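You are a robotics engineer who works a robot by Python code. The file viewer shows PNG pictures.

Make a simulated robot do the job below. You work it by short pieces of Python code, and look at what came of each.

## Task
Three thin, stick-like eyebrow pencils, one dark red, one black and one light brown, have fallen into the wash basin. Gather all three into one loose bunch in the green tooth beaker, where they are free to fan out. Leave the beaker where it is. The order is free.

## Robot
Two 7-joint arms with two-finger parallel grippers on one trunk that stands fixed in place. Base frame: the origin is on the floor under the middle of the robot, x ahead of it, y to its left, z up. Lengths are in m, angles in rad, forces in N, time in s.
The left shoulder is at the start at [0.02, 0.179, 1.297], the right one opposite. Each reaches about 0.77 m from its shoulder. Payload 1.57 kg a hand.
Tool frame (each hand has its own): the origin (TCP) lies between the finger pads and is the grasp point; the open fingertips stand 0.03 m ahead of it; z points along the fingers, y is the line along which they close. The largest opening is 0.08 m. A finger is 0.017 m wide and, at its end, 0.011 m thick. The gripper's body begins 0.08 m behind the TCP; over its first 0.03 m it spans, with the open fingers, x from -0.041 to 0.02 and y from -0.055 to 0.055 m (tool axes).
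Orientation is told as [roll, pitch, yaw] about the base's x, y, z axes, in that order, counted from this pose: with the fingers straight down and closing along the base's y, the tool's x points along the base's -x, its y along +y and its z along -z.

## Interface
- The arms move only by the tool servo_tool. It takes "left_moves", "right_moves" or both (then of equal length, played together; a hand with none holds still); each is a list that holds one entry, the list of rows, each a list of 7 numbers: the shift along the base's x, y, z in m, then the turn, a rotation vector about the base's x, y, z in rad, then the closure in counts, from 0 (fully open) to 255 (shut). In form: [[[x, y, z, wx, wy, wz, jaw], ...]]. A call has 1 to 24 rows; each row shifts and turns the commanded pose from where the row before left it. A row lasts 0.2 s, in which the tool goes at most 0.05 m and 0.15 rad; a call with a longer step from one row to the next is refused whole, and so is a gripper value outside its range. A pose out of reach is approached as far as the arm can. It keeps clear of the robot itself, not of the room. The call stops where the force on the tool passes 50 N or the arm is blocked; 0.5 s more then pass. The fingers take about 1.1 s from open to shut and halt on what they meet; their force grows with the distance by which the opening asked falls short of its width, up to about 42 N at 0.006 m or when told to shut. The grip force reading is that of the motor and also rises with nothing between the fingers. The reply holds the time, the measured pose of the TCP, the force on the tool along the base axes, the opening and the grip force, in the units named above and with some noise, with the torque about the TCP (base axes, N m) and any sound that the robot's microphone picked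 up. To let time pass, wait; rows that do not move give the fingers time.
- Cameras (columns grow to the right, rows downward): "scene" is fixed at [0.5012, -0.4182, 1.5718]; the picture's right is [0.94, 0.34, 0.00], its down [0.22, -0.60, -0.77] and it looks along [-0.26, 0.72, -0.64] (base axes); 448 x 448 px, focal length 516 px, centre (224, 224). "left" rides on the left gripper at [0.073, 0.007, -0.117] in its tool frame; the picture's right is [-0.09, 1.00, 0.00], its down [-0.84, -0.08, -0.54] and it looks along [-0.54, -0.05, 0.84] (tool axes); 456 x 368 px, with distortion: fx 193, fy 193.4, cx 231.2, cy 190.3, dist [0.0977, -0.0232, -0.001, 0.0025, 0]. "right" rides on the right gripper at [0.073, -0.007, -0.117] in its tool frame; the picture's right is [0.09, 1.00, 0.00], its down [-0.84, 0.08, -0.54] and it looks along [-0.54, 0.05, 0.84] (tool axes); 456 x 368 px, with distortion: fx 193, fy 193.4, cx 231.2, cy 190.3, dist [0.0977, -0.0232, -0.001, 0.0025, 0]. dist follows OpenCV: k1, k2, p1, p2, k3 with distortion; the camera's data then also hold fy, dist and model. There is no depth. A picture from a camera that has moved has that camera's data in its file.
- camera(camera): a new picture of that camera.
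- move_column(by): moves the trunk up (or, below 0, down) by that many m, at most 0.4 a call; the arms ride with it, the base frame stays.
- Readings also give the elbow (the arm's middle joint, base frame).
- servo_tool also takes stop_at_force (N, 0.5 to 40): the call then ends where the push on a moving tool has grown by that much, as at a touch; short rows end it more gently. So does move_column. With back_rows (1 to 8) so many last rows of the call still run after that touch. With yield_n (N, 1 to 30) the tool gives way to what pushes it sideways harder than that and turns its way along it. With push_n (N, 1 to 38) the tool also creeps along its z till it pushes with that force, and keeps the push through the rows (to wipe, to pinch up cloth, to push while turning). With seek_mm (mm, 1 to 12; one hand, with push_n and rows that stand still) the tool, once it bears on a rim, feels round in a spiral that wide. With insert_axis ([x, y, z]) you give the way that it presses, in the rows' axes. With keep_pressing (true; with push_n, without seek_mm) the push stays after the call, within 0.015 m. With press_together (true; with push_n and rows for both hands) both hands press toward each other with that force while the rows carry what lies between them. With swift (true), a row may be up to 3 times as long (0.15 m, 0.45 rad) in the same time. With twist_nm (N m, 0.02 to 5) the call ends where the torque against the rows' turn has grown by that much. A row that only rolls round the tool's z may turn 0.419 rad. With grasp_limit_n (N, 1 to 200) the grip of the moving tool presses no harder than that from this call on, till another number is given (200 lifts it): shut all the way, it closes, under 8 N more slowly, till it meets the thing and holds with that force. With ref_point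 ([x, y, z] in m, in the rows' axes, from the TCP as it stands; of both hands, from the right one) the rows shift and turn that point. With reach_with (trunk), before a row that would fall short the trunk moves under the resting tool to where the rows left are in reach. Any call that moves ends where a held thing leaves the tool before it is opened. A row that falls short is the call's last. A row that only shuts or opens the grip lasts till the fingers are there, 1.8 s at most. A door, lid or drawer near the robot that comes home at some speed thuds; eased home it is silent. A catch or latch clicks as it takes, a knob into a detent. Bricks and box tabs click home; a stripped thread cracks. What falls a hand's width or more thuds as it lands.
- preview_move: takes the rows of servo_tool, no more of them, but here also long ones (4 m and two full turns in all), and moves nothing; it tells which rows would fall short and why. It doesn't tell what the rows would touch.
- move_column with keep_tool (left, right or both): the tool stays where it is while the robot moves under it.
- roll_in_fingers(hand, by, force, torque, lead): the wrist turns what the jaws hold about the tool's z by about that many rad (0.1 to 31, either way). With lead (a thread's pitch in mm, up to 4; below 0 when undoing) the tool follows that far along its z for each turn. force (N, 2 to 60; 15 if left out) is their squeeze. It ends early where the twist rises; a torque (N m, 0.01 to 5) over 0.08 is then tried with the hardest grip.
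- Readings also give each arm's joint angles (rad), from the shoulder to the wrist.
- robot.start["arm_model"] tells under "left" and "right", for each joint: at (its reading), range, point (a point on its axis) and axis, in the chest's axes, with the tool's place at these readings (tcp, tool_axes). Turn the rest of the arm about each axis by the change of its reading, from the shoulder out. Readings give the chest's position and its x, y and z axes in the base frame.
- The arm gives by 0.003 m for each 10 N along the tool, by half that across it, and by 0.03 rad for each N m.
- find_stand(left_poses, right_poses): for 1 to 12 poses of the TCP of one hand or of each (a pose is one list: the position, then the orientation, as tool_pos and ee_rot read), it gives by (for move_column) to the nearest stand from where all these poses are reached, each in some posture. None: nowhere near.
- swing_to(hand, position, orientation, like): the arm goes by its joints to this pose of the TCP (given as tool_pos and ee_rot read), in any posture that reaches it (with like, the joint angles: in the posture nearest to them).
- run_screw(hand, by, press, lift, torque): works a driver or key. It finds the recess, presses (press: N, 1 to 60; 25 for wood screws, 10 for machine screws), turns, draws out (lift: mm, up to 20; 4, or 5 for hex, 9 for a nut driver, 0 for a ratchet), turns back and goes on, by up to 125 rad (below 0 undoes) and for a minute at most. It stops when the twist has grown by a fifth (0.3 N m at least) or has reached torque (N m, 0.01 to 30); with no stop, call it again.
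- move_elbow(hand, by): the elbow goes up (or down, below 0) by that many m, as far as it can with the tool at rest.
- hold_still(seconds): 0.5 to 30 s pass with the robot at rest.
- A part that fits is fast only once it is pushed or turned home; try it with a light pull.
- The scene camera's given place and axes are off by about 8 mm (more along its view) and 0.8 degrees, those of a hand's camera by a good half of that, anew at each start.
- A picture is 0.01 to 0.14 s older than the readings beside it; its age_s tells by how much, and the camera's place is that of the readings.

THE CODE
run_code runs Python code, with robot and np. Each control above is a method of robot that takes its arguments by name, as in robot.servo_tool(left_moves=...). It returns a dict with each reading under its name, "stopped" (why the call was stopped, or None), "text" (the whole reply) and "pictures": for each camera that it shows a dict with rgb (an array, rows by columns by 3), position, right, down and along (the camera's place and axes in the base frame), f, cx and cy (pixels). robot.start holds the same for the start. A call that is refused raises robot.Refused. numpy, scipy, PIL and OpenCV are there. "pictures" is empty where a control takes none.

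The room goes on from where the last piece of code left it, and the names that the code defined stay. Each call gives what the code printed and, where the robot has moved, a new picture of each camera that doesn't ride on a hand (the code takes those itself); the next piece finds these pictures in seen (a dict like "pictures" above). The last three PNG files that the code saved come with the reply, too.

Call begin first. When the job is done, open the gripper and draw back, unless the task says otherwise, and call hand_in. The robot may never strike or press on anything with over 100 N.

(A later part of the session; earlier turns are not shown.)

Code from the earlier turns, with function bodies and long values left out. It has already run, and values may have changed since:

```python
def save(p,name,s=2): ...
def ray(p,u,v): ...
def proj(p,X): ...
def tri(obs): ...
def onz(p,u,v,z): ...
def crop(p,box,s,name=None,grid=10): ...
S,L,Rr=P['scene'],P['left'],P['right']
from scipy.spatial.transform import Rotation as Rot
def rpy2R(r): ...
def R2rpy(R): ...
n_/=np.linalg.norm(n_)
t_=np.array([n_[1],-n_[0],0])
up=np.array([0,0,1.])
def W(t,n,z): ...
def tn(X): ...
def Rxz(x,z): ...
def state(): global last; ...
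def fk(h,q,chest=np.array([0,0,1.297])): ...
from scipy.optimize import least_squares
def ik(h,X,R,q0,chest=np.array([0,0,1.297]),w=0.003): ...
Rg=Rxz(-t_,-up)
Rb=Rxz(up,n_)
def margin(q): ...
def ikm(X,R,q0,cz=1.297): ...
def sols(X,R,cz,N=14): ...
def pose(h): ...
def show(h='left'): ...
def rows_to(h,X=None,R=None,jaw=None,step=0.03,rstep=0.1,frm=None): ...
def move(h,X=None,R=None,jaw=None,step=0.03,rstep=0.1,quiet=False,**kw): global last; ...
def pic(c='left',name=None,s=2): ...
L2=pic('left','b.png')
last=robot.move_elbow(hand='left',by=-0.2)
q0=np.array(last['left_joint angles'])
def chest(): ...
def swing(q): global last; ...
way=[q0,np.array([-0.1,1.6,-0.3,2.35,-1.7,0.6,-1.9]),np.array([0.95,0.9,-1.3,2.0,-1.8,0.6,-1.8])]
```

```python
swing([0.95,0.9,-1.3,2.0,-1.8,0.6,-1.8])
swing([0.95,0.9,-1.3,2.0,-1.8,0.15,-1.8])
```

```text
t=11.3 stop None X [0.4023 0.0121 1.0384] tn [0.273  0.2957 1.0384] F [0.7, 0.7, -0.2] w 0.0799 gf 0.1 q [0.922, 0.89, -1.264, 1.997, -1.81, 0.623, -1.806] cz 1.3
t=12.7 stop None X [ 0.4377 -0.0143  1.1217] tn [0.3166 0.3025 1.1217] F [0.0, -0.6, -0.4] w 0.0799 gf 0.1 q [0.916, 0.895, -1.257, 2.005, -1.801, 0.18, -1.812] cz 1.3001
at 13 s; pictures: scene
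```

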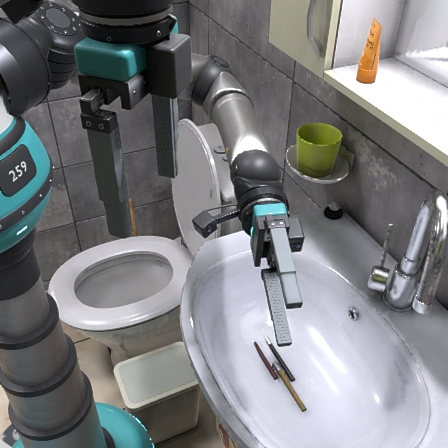

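```python
swing([0.95,0.9,-1.3,2.0,1.2,-0.3,-0.2])
qq,e=ik('left',W(0.11,0.38,0.95),Rg,np.array([0.95,0.9,-1.3,2.0,1.2,-1.5,0.0]),chest());print(qq,e)
if last['left_joint angles'][5]<0 and last['left_joint angles'][4]>0.5: swing(qq)
L3=pic('left','a.png')
```

```text
t=17.0 stop None X [ 0.4345 -0.0045  1.0894] tn [0.3074 0.3071 1.0894] F [-1.3, 0.0, -0.3] w 0.0799 gf 0.0 q [0.927, 0.897, -1.279, 2.0, 1.197, -0.305, -0.209] cz 1.3014
[ 0.9333  0.9346 -1.2803  1.965   1.1424 -1.4956  0.1963] 1.0076431662786514e-05
t=19.2 stop None X [0.348  0.1883 0.9498] tn [0.1092 0.3803 0.9498] F [0.3, 0.3, 0.6] w 0.0799 gf 0.1 q [0.962, 0.944, -1.318, 1.97, 1.154, -1.473, 0.206] cz 1.3008
at 19 s; pictures: scene, a.png
```

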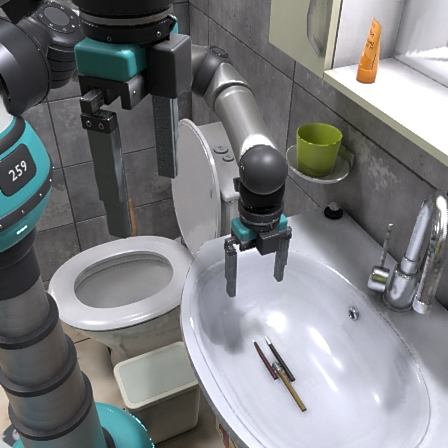

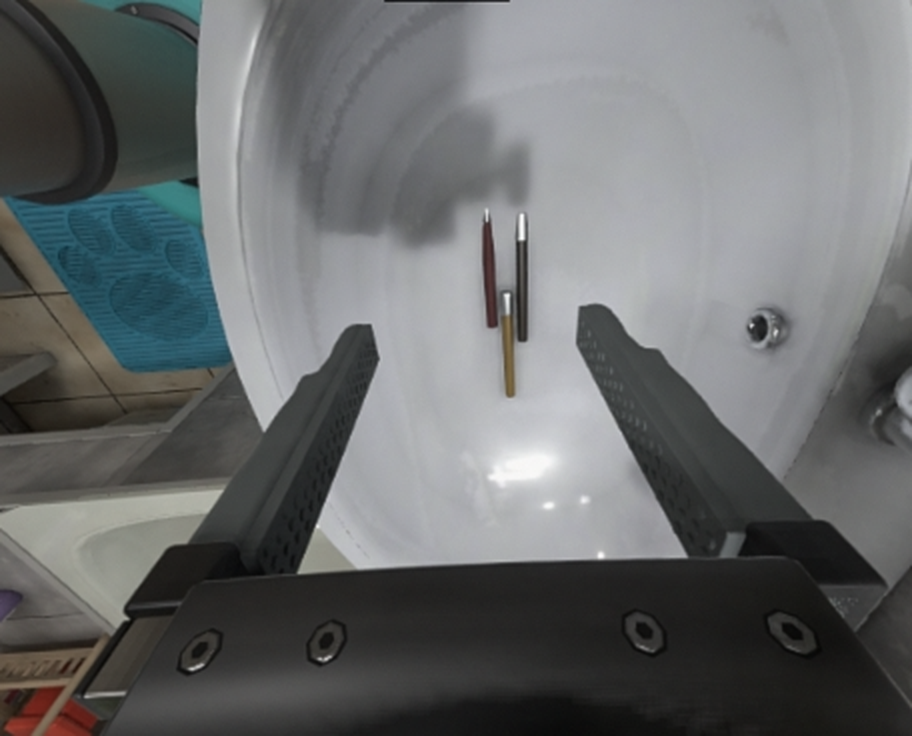

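```python
def Rp(beta,az=0):
    a=np.radians(az);b=np.radians(beta);d=n_*np.cos(a)-t_*np.sin(a)
    return Rxz(up*np.cos(b)+d*np.sin(b),d*np.cos(b)-up*np.sin(b))
from scipy.spatial.transform import Slerp
Xa,Ra=W(0.11,0.38,0.95),Rg
Rm=Slerp([0,1],Rot.from_matrix([Rg,Rb]))(0.5).as_matrix()
path=[(Xa,Ra),(W(0.06,0.48,1.06),Rm),(W(-0.08,0.53,1.13),Rb),(W(-0.124,0.56,1.13),Rb),(W(-0.124,0.61,1.13),Rb),(W(-0.124,0.61,1.05),Rb)]
q=np.array(last['left_joint angles']);rows=[]
for (X0,Q0),(X1,Q1) in zip(path[:-1],path[1:]):
    sl=Slerp([0,1],Rot.from_matrix([Q0,Q1]))
    rows+=rows_to('left',X1,Q1,step=1,rstep=2,frm=(X0,Q0))
    for s in [.33,.66,1]:
        X=X0+(X1-X0)*s;R=sl(s).as_matrix();q,e=ik('left',X,R,q,chest());pts=fk('left',q,chest())[2]
        print(q.round(2),round(e,3),'cam',tn(X+R@[0.073,0,-0.117]).round(2),'pen',tn(X+R@[-0.085,0,0.025]).round(2),'wr',pts[5].round(2),'el',pts[3].round(2))
print(robot.preview_move(left_moves=[rows])['text'])
```

```text
[ 1.11  0.89 -1.4   1.99  1.07 -1.74  0.08] 0.0 cam [0.04 0.4  1.11] pen [0.17 0.4  0.94] wr [0.35 0.16 1.19] el [0.21 0.39 1.21]
[ 1.23  0.87 -1.51  2.03  0.94 -1.94 -0.09] 0.0 cam [0.05 0.42 1.15] pen [0.14 0.43 0.96] wr [0.35 0.15 1.2 ] el [0.22 0.38 1.23]
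[ 1.45  0.87 -1.8   2.09  0.82 -2.01 -0.24] 0.0 cam [0.05 0.43 1.19] pen [0.11 0.47 0.99] wr [0.33 0.15 1.2 ] el [0.23 0.38 1.27]
[ 1.73  0.9  -2.27  2.27  0.65 -2.01 -0.26] 0.0 cam [0.02 0.42 1.2 ] pen [0.04 0.49 1.  ] wr [0.28 0.17 1.18] el [0.22 0.39 1.31]
[ 1.84  1.11 -2.57  2.39  0.16 -2.01 -0.55] 0.012 cam [-0.03  0.41  1.2 ] pen [-0.02  0.52  1.02] wr [0.23 0.22 1.16] el [0.16 0.43 1.32]
[ 1.71  1.53 -2.57  2.42 -0.56 -1.83 -1.02] 0.0 cam [-0.08  0.41  1.2 ] pen [-0.08  0.55  1.04] wr [0.17 0.28 1.13] el [0.05 0.47 1.28]
[ 1.71  1.63 -2.54  2.4  -0.6  -1.72 -1.05] 0.0 cam [-0.09  0.42  1.2 ] pen [-0.09  0.56  1.04] wr [0.17 0.3  1.13] el [0.02 0.47 1.28]
[ 1.7   1.72 -2.5   2.37 -0.63 -1.61 -1.07] 0.0 cam [-0.11  0.43  1.2 ] pen [-0.11  0.57  1.04] wr [0.17 0.32 1.13] el [-0.    0.47  1.27]
[ 1.69  1.79 -2.46  2.34 -0.65 -1.51 -1.07] 0.0 cam [-0.12  0.44  1.2 ] pen [-0.12  0.59  1.04] wr [0.16 0.33 1.13] el [-0.02  0.47  1.27]
[ 1.71  1.78 -2.44  2.29 -0.62 -1.46 -1.06] 0.0 cam [-0.12  0.46  1.2 ] pen [-0.12  0.6   1.04] wr [0.17 0.35 1.13] el [-0.02  0.47  1.27]
[ 1.72  1.76 -2.42  2.23 -0.59 -1.42 -1.05] 0.0 cam [-0.12  0.48  1.2 ] pen [-0.12  0.62  1.04] wr [0.19 0.36 1.13] el [-0.01  0.47  1.27]
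[ 1.74  1.74 -2.41  2.17 -0.56 -1.38 -1.04] 0.0 cam [-0.12  0.49  1.2 ] pen [-0.12  0.64  1.04] wr [0.2  0.37 1.13] el [-0.01  0.47  1.28]
[ 1.69  1.64 -2.49  2.11 -0.58 -1.45 -0.91] 0.0 cam [-0.12  0.49  1.18] pen [-0.12  0.64  1.02] wr [0.2  0.37 1.1 ] el [0.02 0.47 1.28]
[ 1.62  1.53 -2.54  2.03 -0.57 -1.53 -0.78] 0.0 cam [-0.12  0.49  1.15] pen [-0.12  0.64  0.99] wr [0.2  0.37 1.08] el [0.05 0.47 1.28]
[ 1.51  1.41 -2.56  1.95 -0.54 -1.6  -0.65] 0.0 cam [-0.12  0.49  1.12] pen [-0.12  0.64  0.97] wr [0.2  0.37 1.05] el [0.08 0.46 1.27]
left hand would fall short: row 2, 3 (row 2: joint 3, 6 at its end (1 is at the shoulder); short by 0.078 m and 0.506 rad; another posture of the arm reaches the last pose; with reach_with the robot looks for a place from which the rows are in reach)
at 19 s; pictures: scene
```

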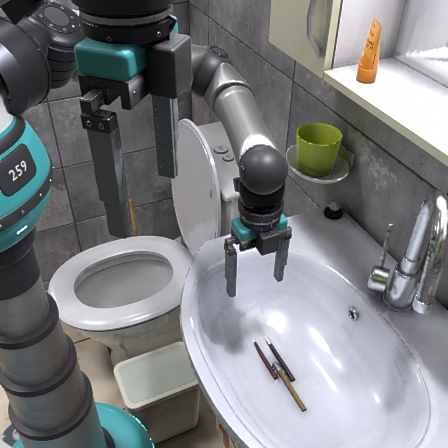

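```python
qa=np.array(last['left_joint angles'])
for az in [0,-20]:
    d=Rp(0,az)[:,2]
    Xp=W(-0.124,0.642,1.13)-d*0.10
    qb,e=ikm(Xp,Rp(0,az),np.array([0.3,1.0,-0.7,2.3,-0.9,-0.9,-0.5]),1.3)
    qc,e2=ikm(Xp+d*0.075-up*0.08,Rp(0,az),qb,1.3)
    print('az',az,qb.round(2),e,qc.round(2),e2)
    rows=[];prev=pose('left')
    for s in np.linspace(0.125,1,8):
        q=qa+(qb-qa)*s;X,R,pts=fk('left',q,chest())
        print(q.round(2),'tcp',tn(X).round(2),'cam',tn(X+R@[0.073,0,-0.117]).round(2),'pen',tn(X+R@[-0.085,0,0.025]).round(2),'wr',pts[5].round(2),'el',pts[3].round(2))
        rows+=rows_to('left',X,R,step=1,rstep=2,frm=prev);prev=(X,R)
    rows+=[list(d*0.075)+[0,0,0,0],[0,0,-0.08,0,0,0,0]]
    print(robot.preview_move(left_moves=[rows])['text'])
```

```text
az 0 [ 0.48  1.7  -1.41  2.4  -0.6  -1.7  -0.89] 0.00013005031822560702 [-0.09  1.44 -0.78  1.93 -0.67 -1.44 -0.84] 2.7136685680495454e-05
[ 0.9   1.04 -1.33  2.02  0.94 -1.5   0.07] tcp [0.07 0.42 0.94] cam [0.   0.41 1.06] pen [0.15 0.42 0.91] wr [0.33 0.21 1.14] el [0.16 0.42 1.2 ]
[ 0.84  1.13 -1.34  2.08  0.72 -1.53 -0.07] tcp [0.02 0.46 0.94] cam [-0.03  0.43  1.06] pen [0.1  0.45 0.9 ] wr [0.3  0.23 1.13] el [0.13 0.43 1.21]
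[ 0.78  1.23 -1.35  2.13  0.5  -1.56 -0.2 ] tcp [-0.02  0.49  0.95] cam [-0.06  0.45  1.08] pen [0.05 0.48 0.9 ] wr [0.28 0.25 1.12] el [0.11 0.44 1.22]
[ 0.72  1.32 -1.36  2.18  0.28 -1.59 -0.34] tcp [-0.05  0.52  0.98] cam [-0.09  0.46  1.1 ] pen [0.   0.51 0.91] wr [0.25 0.27 1.12] el [0.09 0.45 1.23]
[ 0.66  1.42 -1.37  2.24  0.06 -1.62 -0.48] tcp [-0.08  0.54  1.01] cam [-0.11  0.46  1.12] pen [-0.04  0.53  0.93] wr [0.23 0.29 1.12] el [0.07 0.46 1.25]
[ 0.6   1.51 -1.39  2.29 -0.16 -1.64 -0.62] tcp [-0.11  0.55  1.05] cam [-0.12  0.46  1.15] pen [-0.08  0.55  0.96] wr [0.2  0.3  1.12] el [0.05 0.47 1.27]
[ 0.54  1.61 -1.4   2.34 -0.38 -1.67 -0.75] tcp [-0.12  0.55  1.09] cam [-0.12  0.45  1.18] pen [-0.1   0.56  1.  ] wr [0.17 0.31 1.12] el [0.03 0.47 1.29]
[ 0.48  1.7  -1.41  2.4  -0.6  -1.7  -0.89] tcp [-0.12  0.54  1.13] cam [-0.12  0.43  1.2 ] pen [-0.12  0.57  1.05] wr [0.15 0.32 1.13] el [0.02 0.47 1.31]
every row is in reach
az -20 [ 0.39  1.95 -1.57  2.24 -1.04 -1.36 -0.44] 6.276311618521288e-05 [ 0.08  1.61 -1.16  1.83 -1.   -1.24 -0.42] 1.3140930657656274e-05
[ 0.89  1.07 -1.35  2.    0.88 -1.46  0.13] tcp [0.06 0.44 0.93] cam [-0.01  0.42  1.05] pen [0.14 0.44 0.9 ] wr [0.32 0.22 1.13] el [0.15 0.42 1.2 ]
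[ 0.82  1.2  -1.38  2.04  0.61 -1.44  0.05] tcp [-0.    0.49  0.93] cam [-0.06  0.45  1.05] pen [0.08 0.49 0.89] wr [0.3  0.26 1.12] el [0.12 0.44 1.21]
[ 0.75  1.32 -1.41  2.07  0.33 -1.43 -0.03] tcp [-0.06  0.53  0.95] cam [-0.11  0.47  1.06] pen [0.02 0.53 0.9 ] wr [0.26 0.29 1.1 ] el [0.09 0.45 1.23]
[ 0.68  1.45 -1.45  2.11  0.06 -1.42 -0.11] tcp [-0.1   0.56  0.98] cam [-0.14  0.48  1.08] pen [-0.04  0.56  0.92] wr [0.23 0.32 1.09] el [0.06 0.46 1.25]
[ 0.61  1.57 -1.48  2.14 -0.22 -1.4  -0.2 ] tcp [-0.14  0.58  1.02] cam [-0.17  0.48  1.11] pen [-0.08  0.58  0.95] wr [0.19 0.35 1.09] el [0.04 0.47 1.28]
[ 0.53  1.7  -1.51  2.17 -0.49 -1.39 -0.28] tcp [-0.16  0.58  1.06] cam [-0.19  0.48  1.15] pen [-0.12  0.59  0.98] wr [0.16 0.37 1.1 ] el [0.02 0.47 1.31]
[ 0.46  1.83 -1.54  2.21 -0.77 -1.37 -0.36] tcp [-0.16  0.57  1.1 ] cam [-0.2   0.46  1.18] pen [-0.14  0.59  1.01] wr [0.12 0.39 1.11] el [0.   0.47 1.34]
[ 0.39  1.95 -1.57  2.24 -1.04 -1.36 -0.44] tcp [-0.16  0.55  1.13] cam [-0.2   0.44  1.2 ] pen [-0.15  0.57  1.05] wr [0.09 0.41 1.13] el [-0.01  0.46  1.38]
every row is in reach
at 19 s; pictures: scene
```

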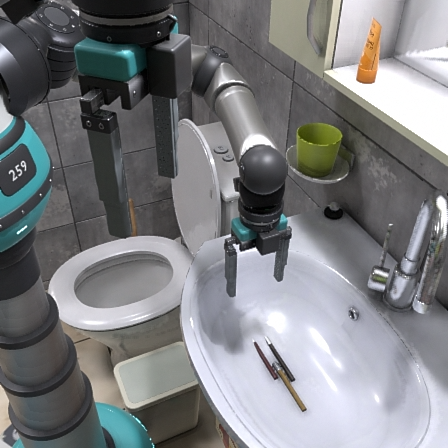

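```python
RB=Rp(0,-15); dB=RB[:,2]
sl=Slerp([0,1],Rot.from_matrix([Rg,RB]))
route=[(W(0.11,0.38,0.95),Rg),(W(0.02,0.41,1.0),sl(0.25).as_matrix()),(W(-0.08,0.46,1.06),sl(0.6).as_matrix()),(W(-0.155,0.52,1.13),RB)]
path=route+[(W(-0.124,0.642,1.13)-dB*0.025,RB),(W(-0.124,0.642,1.05)-dB*0.025,RB)]
q=qa.copy();rows=[]
for (X0,Q0),(X1,Q1) in zip(path[:-1],path[1:]):
    s_=Slerp([0,1],Rot.from_matrix([Q0,Q1]))
    rows+=rows_to('left',X1,Q1,step=1,rstep=2,frm=(X0,Q0))
    for s in [.5,1]:
        X=X0+(X1-X0)*s;R=s_(s).as_matrix();q,e=ik('left',X,R,q,chest());pts=fk('left',q,chest())[2]
        print(q.round(2),round(e,3),'cam',tn(X+R@[0.073,0,-0.117]).round(2),'pen',tn(X+R@[-0.085,0,0.025]).round(2),'wr',pts[5].round(2),'el',pts[3].round(2))
pv=robot.preview_move(left_moves=[rows])['text'];print(pv)
```

```text
[ 1.02  1.02 -1.38  2.13  1.04 -1.66  0.13] 0.0 cam [0.01 0.39 1.1 ] pen [0.15 0.39 0.94] wr [0.32 0.19 1.18] el [0.17 0.41 1.21]
[ 1.06  1.11 -1.45  2.3   0.9  -1.81  0.03] 0.0 cam [-0.02  0.39  1.13] pen [0.09 0.4  0.95] wr [0.28 0.19 1.19] el [0.16 0.43 1.23]
[ 1.08  1.23 -1.59  2.47  0.58 -1.95 -0.19] 0.0 cam [-0.06  0.39  1.16] pen [0.03 0.42 0.96] wr [0.23 0.2  1.19] el [0.13 0.44 1.24]
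[ 1.07  1.39 -1.79  2.51  0.11 -1.92 -0.48] 0.02 cam [-0.1   0.39  1.18] pen [-0.04  0.45  0.98] wr [0.19 0.23 1.16] el [0.09 0.46 1.26]
[ 0.93  1.69 -1.91  2.51 -0.51 -1.66 -0.7 ] 0.014 cam [-0.14  0.39  1.19] pen [-0.1   0.49  1.01] wr [0.13 0.29 1.13] el [0.01 0.47 1.3 ]
[ 0.77  1.95 -1.9   2.37 -1.01 -1.38 -0.64] 0.0 cam [-0.19  0.41  1.2 ] pen [-0.15  0.54  1.04] wr [0.08 0.37 1.13] el [-0.04  0.46  1.35]
[ 0.83  1.89 -1.79  2.24 -0.9  -1.25 -0.66] 0.0 cam [-0.17  0.46  1.2 ] pen [-0.14  0.59  1.04] wr [0.12 0.4  1.13] el [-0.03  0.46  1.34]
[ 0.88  1.81 -1.71  2.09 -0.82 -1.12 -0.67] 0.0 cam [-0.16  0.5   1.2 ] pen [-0.12  0.64  1.04] wr [0.17 0.42 1.13] el [-0.01  0.47  1.32]
[ 0.83  1.7  -1.77  1.99 -0.87 -1.2  -0.6 ] 0.0 cam [-0.16  0.5   1.16] pen [-0.12  0.64  1.  ] wr [0.17 0.42 1.09] el [0.01 0.47 1.3 ]
[ 0.79  1.58 -1.82  1.87 -0.9  -1.28 -0.53] 0.0 cam [-0.16  0.5   1.12] pen [-0.12  0.64  0.97] wr [0.17 0.42 1.05] el [0.03 0.47 1.28]
left hand would fall short: row 2, 3, 4 (row 2: joint 4 at its end (1 is at the shoulder); short by 0.045 m and 0.279 rad; another posture of the arm reaches the last pose; with reach_with the robot looks for a place from which the rows are in reach)
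at 19 s; pictures: scene
```

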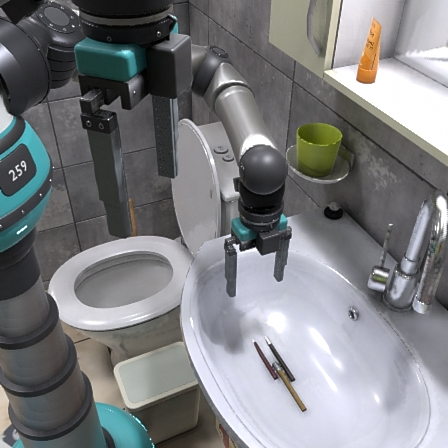

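```python
route=[(W(0.11,0.38,0.95),Rg),(W(-0.02,0.44,0.96),sl(0.2).as_matrix()),(W(-0.14,0.49,1.03),sl(0.58).as_matrix()),(W(-0.175,0.525,1.13),RB)]
path=route+[(W(-0.124,0.642,1.13)-dB*0.025,RB),(W(-0.124,0.642,1.05)-dB*0.025,RB)]
q=qa.copy();rows=[]
for (X0,Q0),(X1,Q1) in zip(path[:-1],path[1:]):
    s_=Slerp([0,1],Rot.from_matrix([Q0,Q1]))
    rows+=rows_to('left',X1,Q1,step=1,rstep=2,frm=(X0,Q0))
    for s in [.5,1]:
        X=X0+(X1-X0)*s;R=s_(s).as_matrix();q,e=ik('left',X,R,q,chest());pts=fk('left',q,chest())[2]
        print(q.round(2),round(e,3),'cam',tn(X+R@[0.073,0,-0.117]).round(2),'pen',tn(X+R@[-0.085,0,0.025]).round(2),'wr',pts[5].round(2),'el',pts[3].round(2))
pv=robot.preview_move(left_moves=[rows])['text'];print(pv)
if 'every row' in pv:
    for X,R in route[1:]:
        move('left',X,R)
        if last['stopped']: break
    B1=pic('left','a.png')
```

```text
[ 0.97  1.1  -1.37  2.09  1.04 -1.53  0.08] 0.0 cam [-0.02  0.4   1.08] pen [0.13 0.4  0.92] wr [0.32 0.22 1.16] el [0.15 0.43 1.22]
[ 0.94  1.27 -1.43  2.2   0.87 -1.54 -0.07] 0.0 cam [-0.07  0.42  1.09] pen [0.06 0.43 0.92] wr [0.28 0.25 1.16] el [0.11 0.45 1.24]
[ 0.91  1.44 -1.52  2.38  0.51 -1.65 -0.26] 0.0 cam [-0.11  0.42  1.12] pen [-0.02  0.45  0.93] wr [0.22 0.26 1.16] el [0.07 0.46 1.26]
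[ 0.77  1.67 -1.63  2.48  0.01 -1.58 -0.42] 0.0 cam [-0.16  0.42  1.15] pen [-0.1   0.48  0.95] wr [0.15 0.3  1.14] el [0.02 0.47 1.3 ]
[ 0.64  1.81 -1.7   2.47 -0.52 -1.53 -0.54] 0.0 cam [-0.18  0.41  1.18] pen [-0.14  0.51  0.99] wr [0.11 0.33 1.13] el [-0.01  0.47  1.33]
[ 0.52  1.96 -1.74  2.32 -1.02 -1.44 -0.51] 0.0 cam [-0.21  0.41  1.2 ] pen [-0.17  0.55  1.04] wr [0.07 0.39 1.13] el [-0.03  0.46  1.37]
[ 0.57  1.9  -1.61  2.22 -0.9  -1.3  -0.56] 0.0 cam [-0.18  0.46  1.2 ] pen [-0.15  0.6   1.04] wr [0.12 0.41 1.13] el [-0.02  0.46  1.36]
[ 0.63  1.81 -1.5   2.09 -0.81 -1.16 -0.63] 0.0 cam [-0.16  0.5   1.2 ] pen [-0.12  0.64  1.04] wr [0.17 0.42 1.13] el [-0.    0.47  1.34]
[ 0.59  1.7  -1.56  1.99 -0.86 -1.23 -0.58] 0.0 cam [-0.16  0.5   1.16] pen [-0.12  0.64  1.  ] wr [0.17 0.42 1.09] el [0.02 0.47 1.31]
[ 0.55  1.58 -1.59  1.87 -0.9  -1.28 -0.53] 0.0 cam [-0.16  0.5   1.12] pen [-0.12  0.64  0.97] wr [0.17 0.42 1.05] el [0.03 0.47 1.28]
every row is in reach
t=20.7 stop None X [0.3002 0.3205 0.9604] tn [-0.0187  0.4387  0.9604] F [0.0, -0.1, 0.2] w 0.0799 gf 0.1 q [0.93, 1.265, -1.421, 2.199, 0.866, -1.55, -0.068] cz 1.3008
t=23.0 stop None X [0.2529 0.4442 1.0286] tn [-0.1401  0.4916  1.0286] F [0.1, 0.1, 0.1] w 0.0799 gf 0.0 q [0.759, 1.665, -1.618, 2.468, 0.009, -1.576, -0.415] cz 1.3008
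t=25.4 stop None X [0.2489 0.4913 1.1321] tn [-0.1766  0.5217  1.1321] F [0.6, -0.3, -0.4] w 0.0799 gf 0.0 q [0.524, 1.991, -1.74, 2.347, -1.018, -1.429, -0.511] cz 1.2955
at 25 s; pictures: scene, a.png
```

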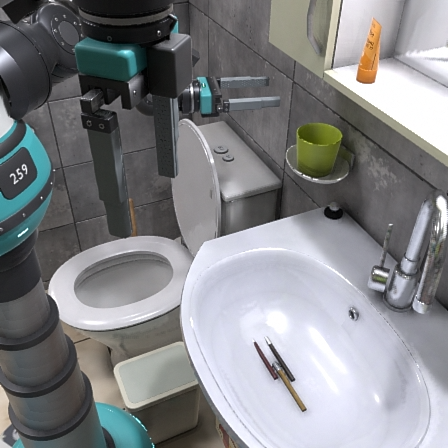

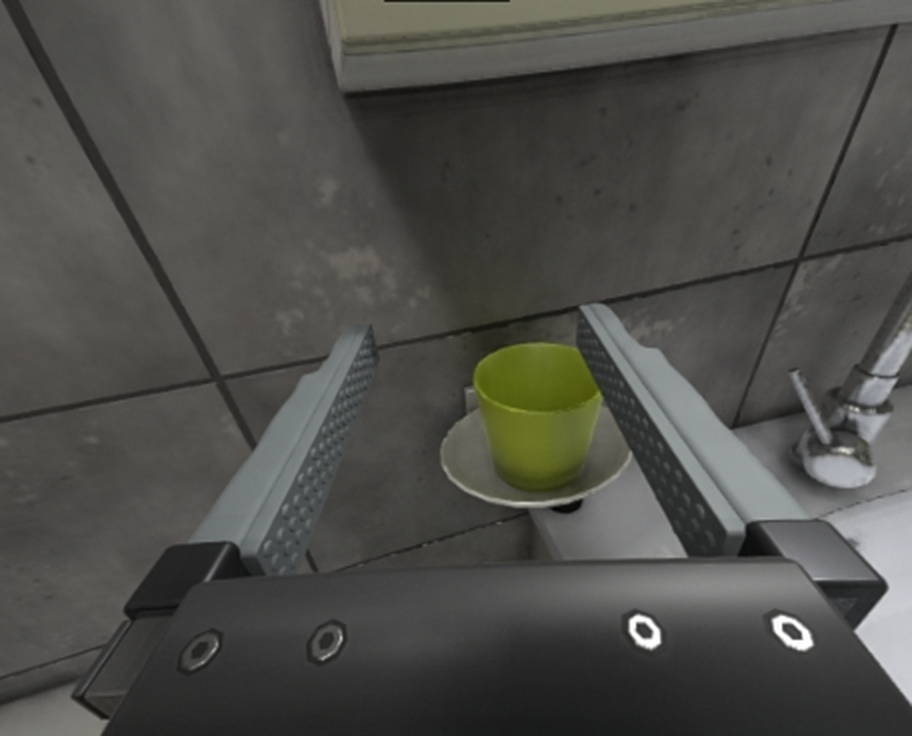

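```python
move('left',W(-0.124,0.60,1.115)-dB*0.025,RB)
B2=pic('left');crop(B2,(160,150,320,310),6,'a.png')
move('left',W(-0.124,0.642,1.115)-dB*0.025,RB,step=0.02)
B3=pic('left');crop(B3,(160,150,320,310),6,'b.png')
crop(B1,(200,140,340,280),7,'c.png')
```

```text
t=26.5 stop None X [0.3224 0.4972 1.1133] tn [-0.1293  0.5783  1.1133] F [-0.1, -0.4, 0.2] w 0.0799 gf 0.1 q [0.586, 1.812, -1.58, 2.192, -0.862, -1.307, -0.632] cz 1.2955
t=27.2 stop None X [0.3498 0.5265 1.1151] tn [-0.1311  0.6184  1.1151] F [-0.2, -0.2, 0.4] w 0.0799 gf 0.1 q [0.614, 1.785, -1.511, 2.063, -0.817, -1.176, -0.614] cz 1.2955
at 27 s; pictures: scene, a.png, b.png, c.png
```

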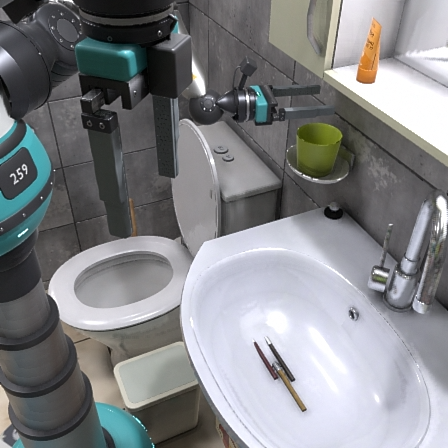

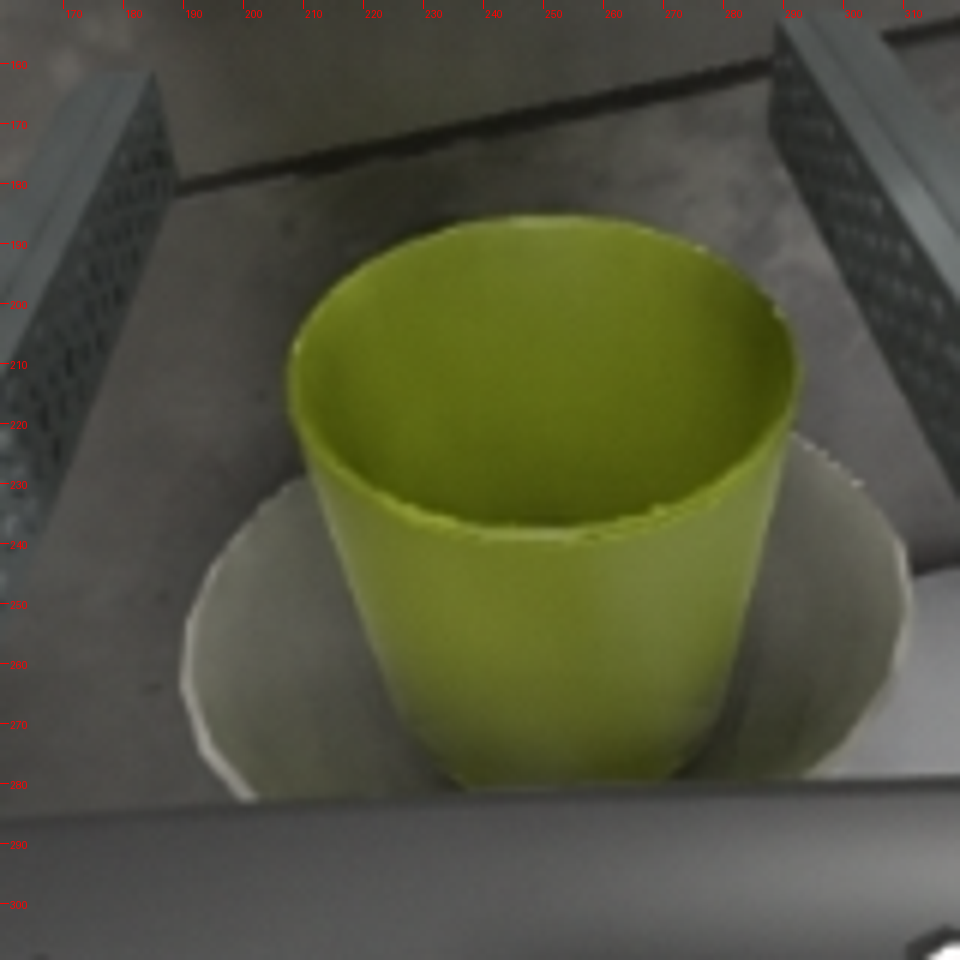

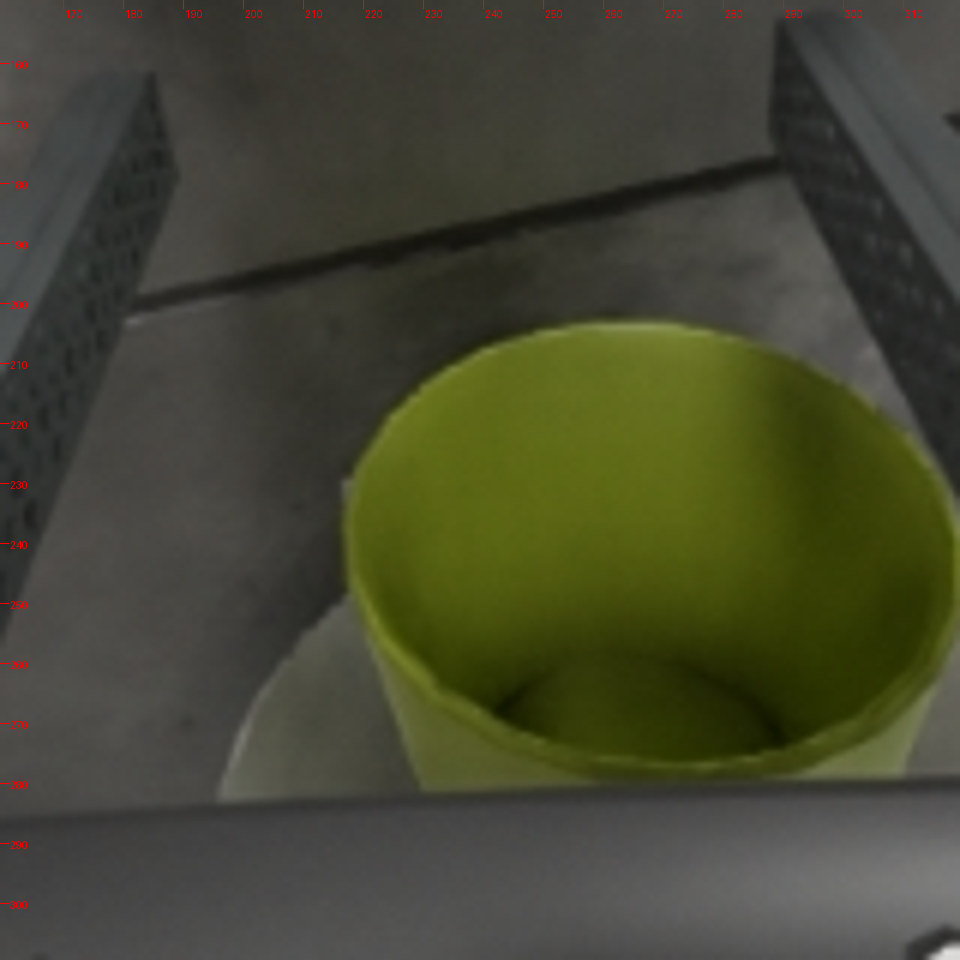

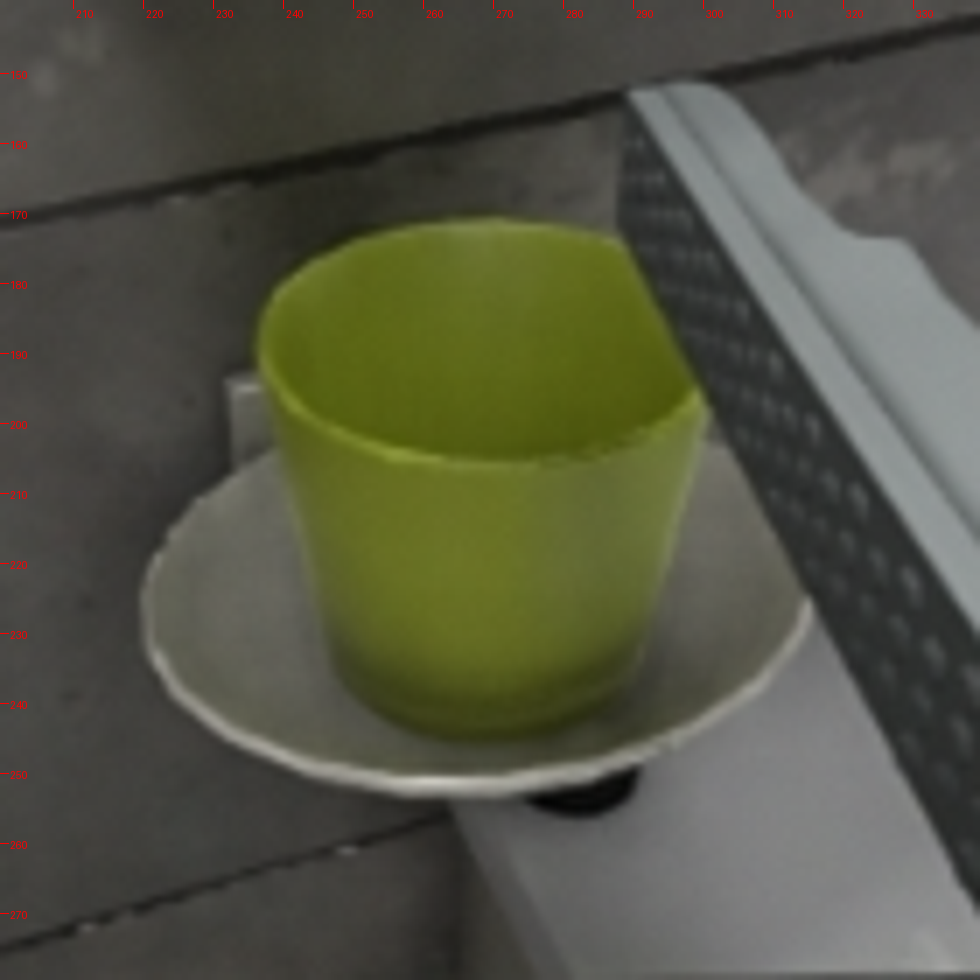

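```python
def cp(box,s,pts): return [(box[0]+x/s-.5,box[1]+y/s-.5) for x,y in pts]
obs=[(B2,cp((160,150),6,[(288,380),(540,213),(802,375),(540,543),(370,256),(720,258),(380,505),(700,505)])),
(B3,cp((160,150),6,[(343,530),(630,320),(660,780),(440,372),(830,380),(440,700),(870,722)])),
(B1,cp((200,140),7,[(257,345),(490,217),(500,468),(350,240),(380,456),(660,430)])),
(L,[(328,153),(350.5,167),(341,186),(310,160)])]
def f(x):
    return [np.linalg.norm(onz(p,u,v,x[2])[:2]-x[:2])-x[3] for p,pts in obs for u,v in pts]
s=least_squares(f,[0.37,0.54,1.03,0.045]);print(s.x,tn(s.x[:3]),np.round(s.fun,4))
BC=s.x[:3].copy()
for z in [0.94,0.945,0.95,0.955,0.96]:
    print(z,'outer base',[round(np.linalg.norm(onz(B1,u,v,z)[:2]-BC[:2]),4) for u,v in cp((200,140),7,[(480,745),(335,670),(640,660),(390,720),(590,718)])],'inner',[round(np.linalg.norm(onz(B3,u,v,z)[:2]-BC[:2]),4) for u,v in cp((160,150),6,[(500,710),(620,650),(780,735)])])
move('left',*route[3])
for X,R in route[2::-1]:
    move('left',X,R)
    if last['stopped']: break
```

```text
[0.3763 0.5133 1.0538 0.0469] [-0.1031  0.6281  1.0538] [-0.0025  0.0003  0.0014  0.0011 -0.0006  0.0001 -0.0009  0.0014 -0.0017
 -0.0025  0.001  -0.0031 -0.0028 -0.0005  0.0005 -0.0044  0.0015 -0.0006
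 -0.001  -0.0012  0.0012  0.0028  0.0096  0.0047 -0.004 ]
0.94 outer base [np.float64(0.0097), np.float64(0.0353), np.float64(0.049), np.float64(0.0182), np.float64(0.0302)] inner [np.float64(0.05), np.float64(0.0587), np.float64(0.0515)]
0.945 outer base [np.float64(0.0138), np.float64(0.0332), np.float64(0.0462), np.float64(0.0191), np.float64(0.0297)] inner [np.float64(0.0469), np.float64(0.0548), np.float64(0.0484)]
0.95 outer base [np.float64(0.018), np.float64(0.0318), np.float64(0.0439), np.float64(0.021), np.float64(0.0299)] inner [np.float64(0.0438), np.float64(0.0509), np.float64(0.0454)]
0.955 outer base [np.float64(0.0223), np.float64(0.0311), np.float64(0.042), np.float64(0.0235), np.float64(0.0309)] inner [np.float64(0.0409), np.float64(0.0471), np.float64(0.0425)]
0.96 outer base [np.float64(0.0265), np.float64(0.0311), np.float64(0.0406), np.float64(0.0266), np.float64(0.0324)] inner [np.float64(0.038), np.float64(0.0432), np.float64(0.0398)]
t=28.5 stop None X [0.2515 0.4899 1.1303] tn [-0.1738  0.5226  1.1303] F [-0.6, -0.8, 0.8] w 0.0799 gf 0.0 q [0.497, 1.983, -1.724, 2.344, -1.023, -1.443, -0.506] cz 1.2955
t=30.9 stop None X [0.2506 0.445  1.0299] tn [-0.1423  0.4905  1.0299] F [0.9, -1.3, -0.4] w 0.0799 gf 0.0 q [0.716, 1.682, -1.559, 2.487, 0.024, -1.58, -0.428] cz 1.2955
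t=33.2 stop None X [0.3017 0.3222 0.9595] tn [-0.0189  0.441   0.9595] F [0.2, -0.1, -0.4] w 0.0799 gf 0.1 q [0.941, 1.274, -1.403, 2.203, 0.892, -1.559, -0.082] cz 1.293
t=34.6 stop None X [0.3459 0.1869 0.9511] tn [0.1087 0.3778 0.9511] F [-0.3, -0.3, -0.6] w 0.0799 gf 0.0 q [0.939, 0.939, -1.262, 1.988, 1.152, -1.525, 0.206] cz 1.293
at 35 s; pictures: scene
```

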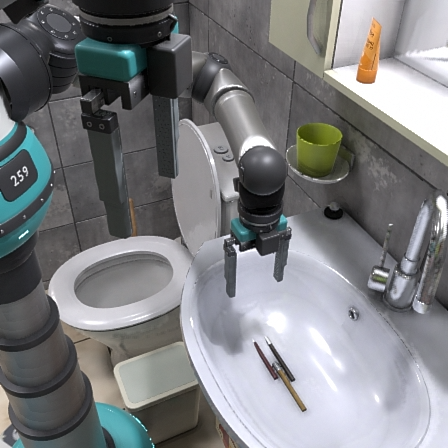

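```python
def still(t=0.5):
    global last
    last=robot.hold_still(seconds=t)
def pic(c='left',name=None,s=2):
    still()
    p=robot.camera(camera=c)['pictures'][c]
    p['tool']=pose('left')
    if name: save(p,name,s)
    return p
move('left',W(0.11,0.40,0.87),Rg)
G1=pic('left'); crop(G1,(170,90,310,230),7,'a.png')
move('left',W(0.11,0.40,0.80),Rg)
G2=pic('left'); crop(G2,(160,110,320,270),6,'b.png')
move('left',jaw=200); G3=pic('left'); crop(G3,(160,110,320,270),6,'c.png'); show()
```

```text
t=35.6 stop None X [0.3637 0.2022 0.8665] tn [0.1102 0.4013 0.8665] F [0.4, 0.2, -0.1] w 0.0799 gf 0.1 q [0.824, 0.859, -1.314, 1.726, 1.044, -1.333, 0.073] cz 1.293
t=37.2 stop None X [0.3605 0.2029 0.8021] tn [0.1075 0.3995 0.8021] F [-0.4, -0.7, -0.2] w 0.0799 gf 0.0 q [0.744, 0.768, -1.367, 1.517, 0.99, -1.166, 0.01] cz 1.2959
t=38.9 stop None X [0.3607 0.203  0.8024] tn [0.1076 0.3997 0.8024] F [0.3, 0.2, 1.0] w 0.0173 gf 0.1 q [0.744, 0.77, -1.367, 1.518, 0.988, -1.166, 0.012] cz 1.2959
t=39.4 stop None X [0.3607 0.203  0.8024] tn [0.1076 0.3997 0.8024] F [0.0, -0.2, -0.5] w 0.0173 gf 0.0 q [0.744, 0.77, -1.367, 1.518, 0.988, -1.166, 0.012] cz 1.2959
at 39 s; pictures: scene, a.png, b.png, c.png
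```

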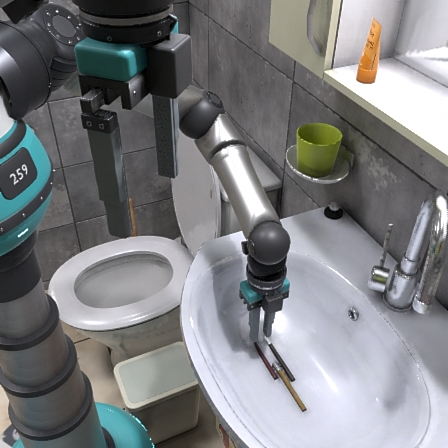

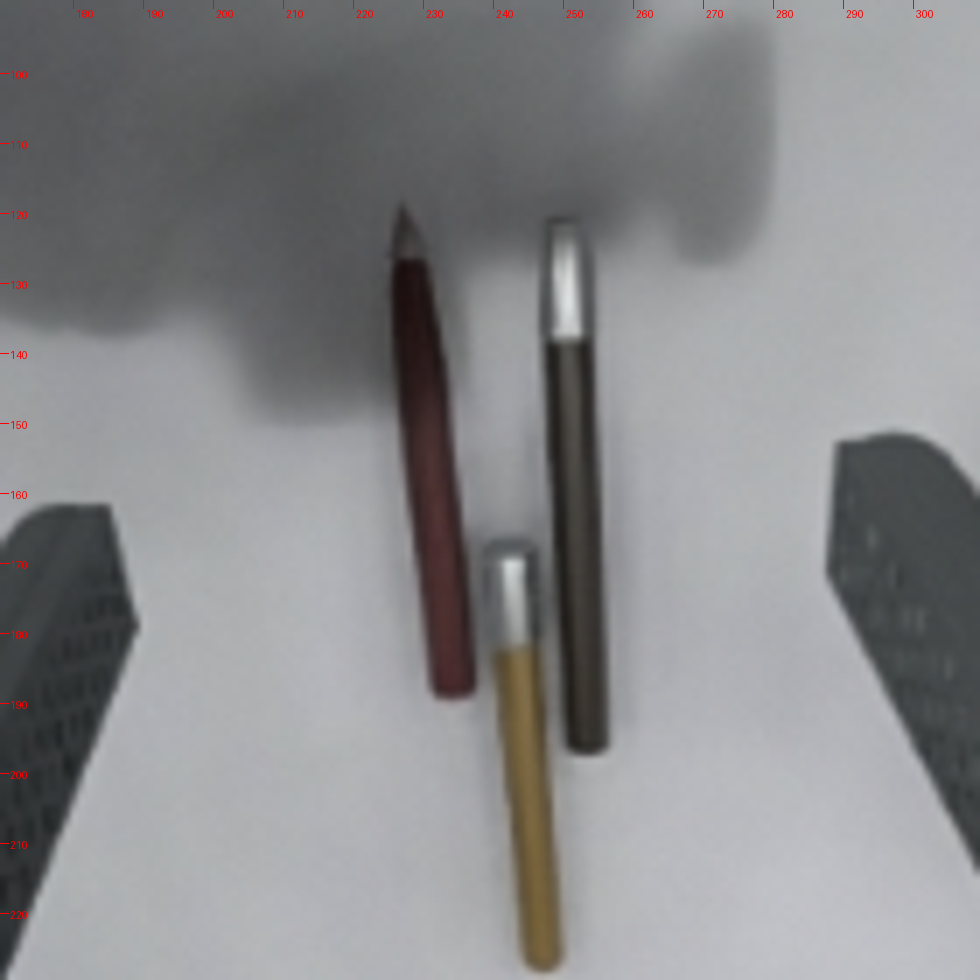

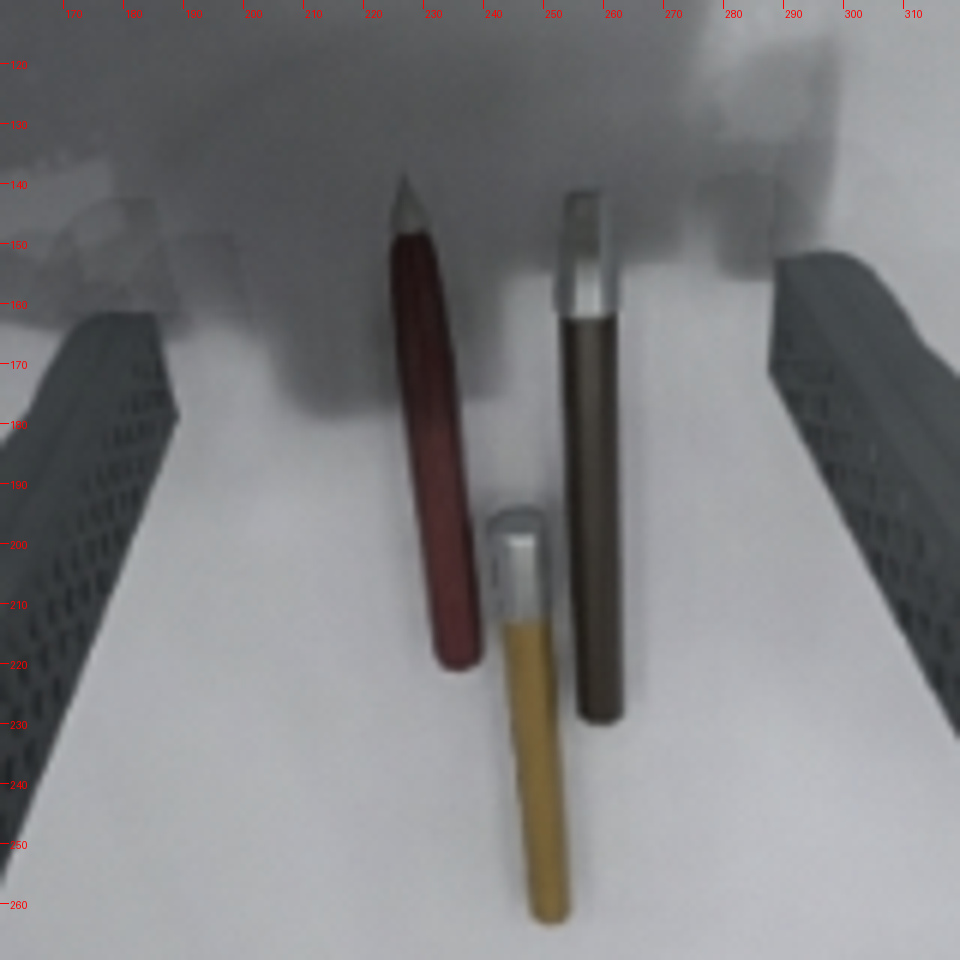

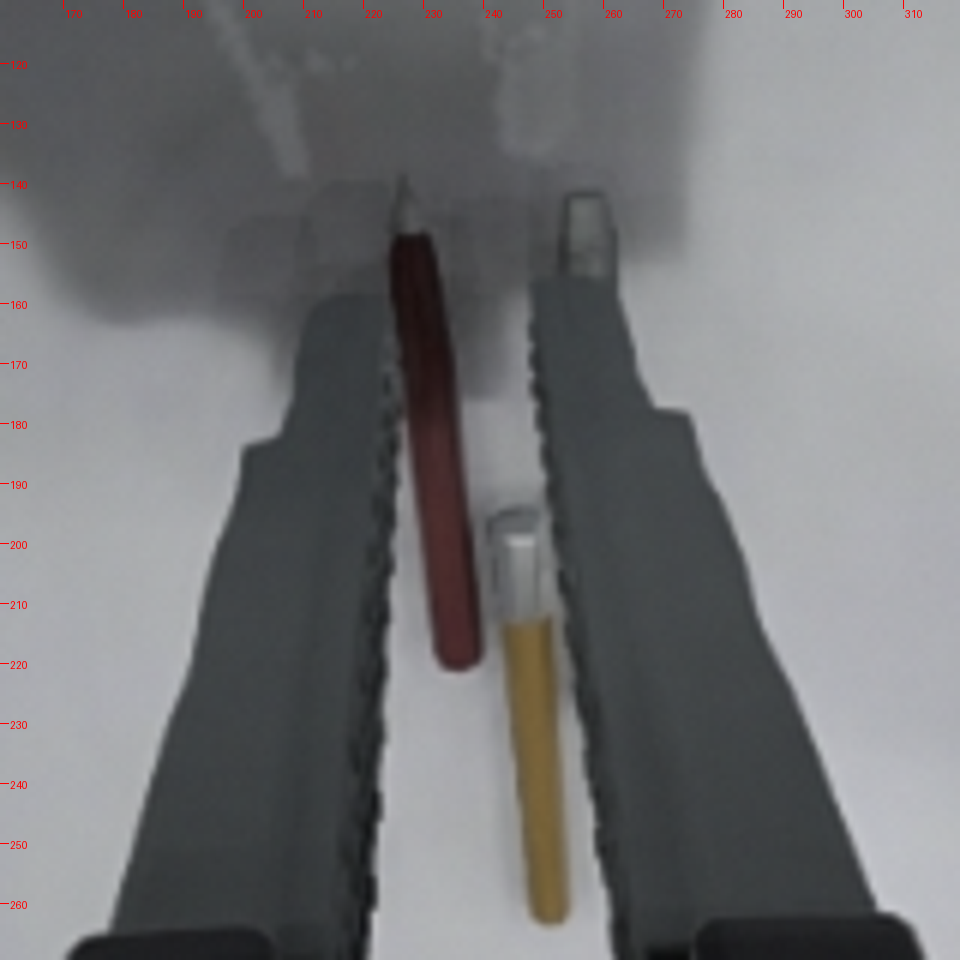

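```python
def Rz(a): return Rot.from_rotvec([0,0,np.radians(a)]).as_matrix()
move('left',W(0.13,0.40,0.84),jaw=0)
move('left',W(0.16,0.41,0.84),Rz(70)@Rg)
G4=pic('left'); crop(G4,(150,80,330,260),5,'a.png')
move('left',W(0.15,0.39,0.84),Rz(-60)@Rg)
G5=pic('left'); crop(G5,(150,80,330,260),5,'b.png')
move('left',W(0.12,0.40,0.84),Rg)
crop(L2,(180,115,270,205),10,'c.png')
```

```text
t=40.4 stop None X [0.3795 0.1877 0.839 ] tn [0.1316 0.4024 0.839 ] F [0.0, 0.8, -0.5] w 0.0796 gf 0.0 q [0.812, 0.757, -1.337, 1.576, 1.021, -1.272, 0.038] cz 1.2959
t=43.4 stop None X [0.4033 0.1723 0.8416] tn [0.1593 0.4086 0.8416] F [0.8, 0.1, -0.2] w 0.0796 gf 0.0 q [0.737, 0.637, -1.141, 1.456, 0.948, -1.384, 1.166] cz 1.2959
t=48.8 stop None X [0.3844 0.1646 0.8394] tn [0.1516 0.3897 0.8394] F [0.6, 0.3, -1.3] w 0.0796 gf 0.1 q [0.929, 0.709, -1.504, 1.55, 1.079, -1.216, -0.934] cz 1.2968
t=51.9 stop None X [0.3679 0.1964 0.8403] tn [0.1173 0.4002 0.8403] F [0.4, 0.3, 0.3] w 0.0796 gf 0.2 q [0.805, 0.801, -1.356, 1.627, 1.018, -1.264, 0.061] cz 1.2954
at 52 s; pictures: scene, a.png, b.png, c.png
```

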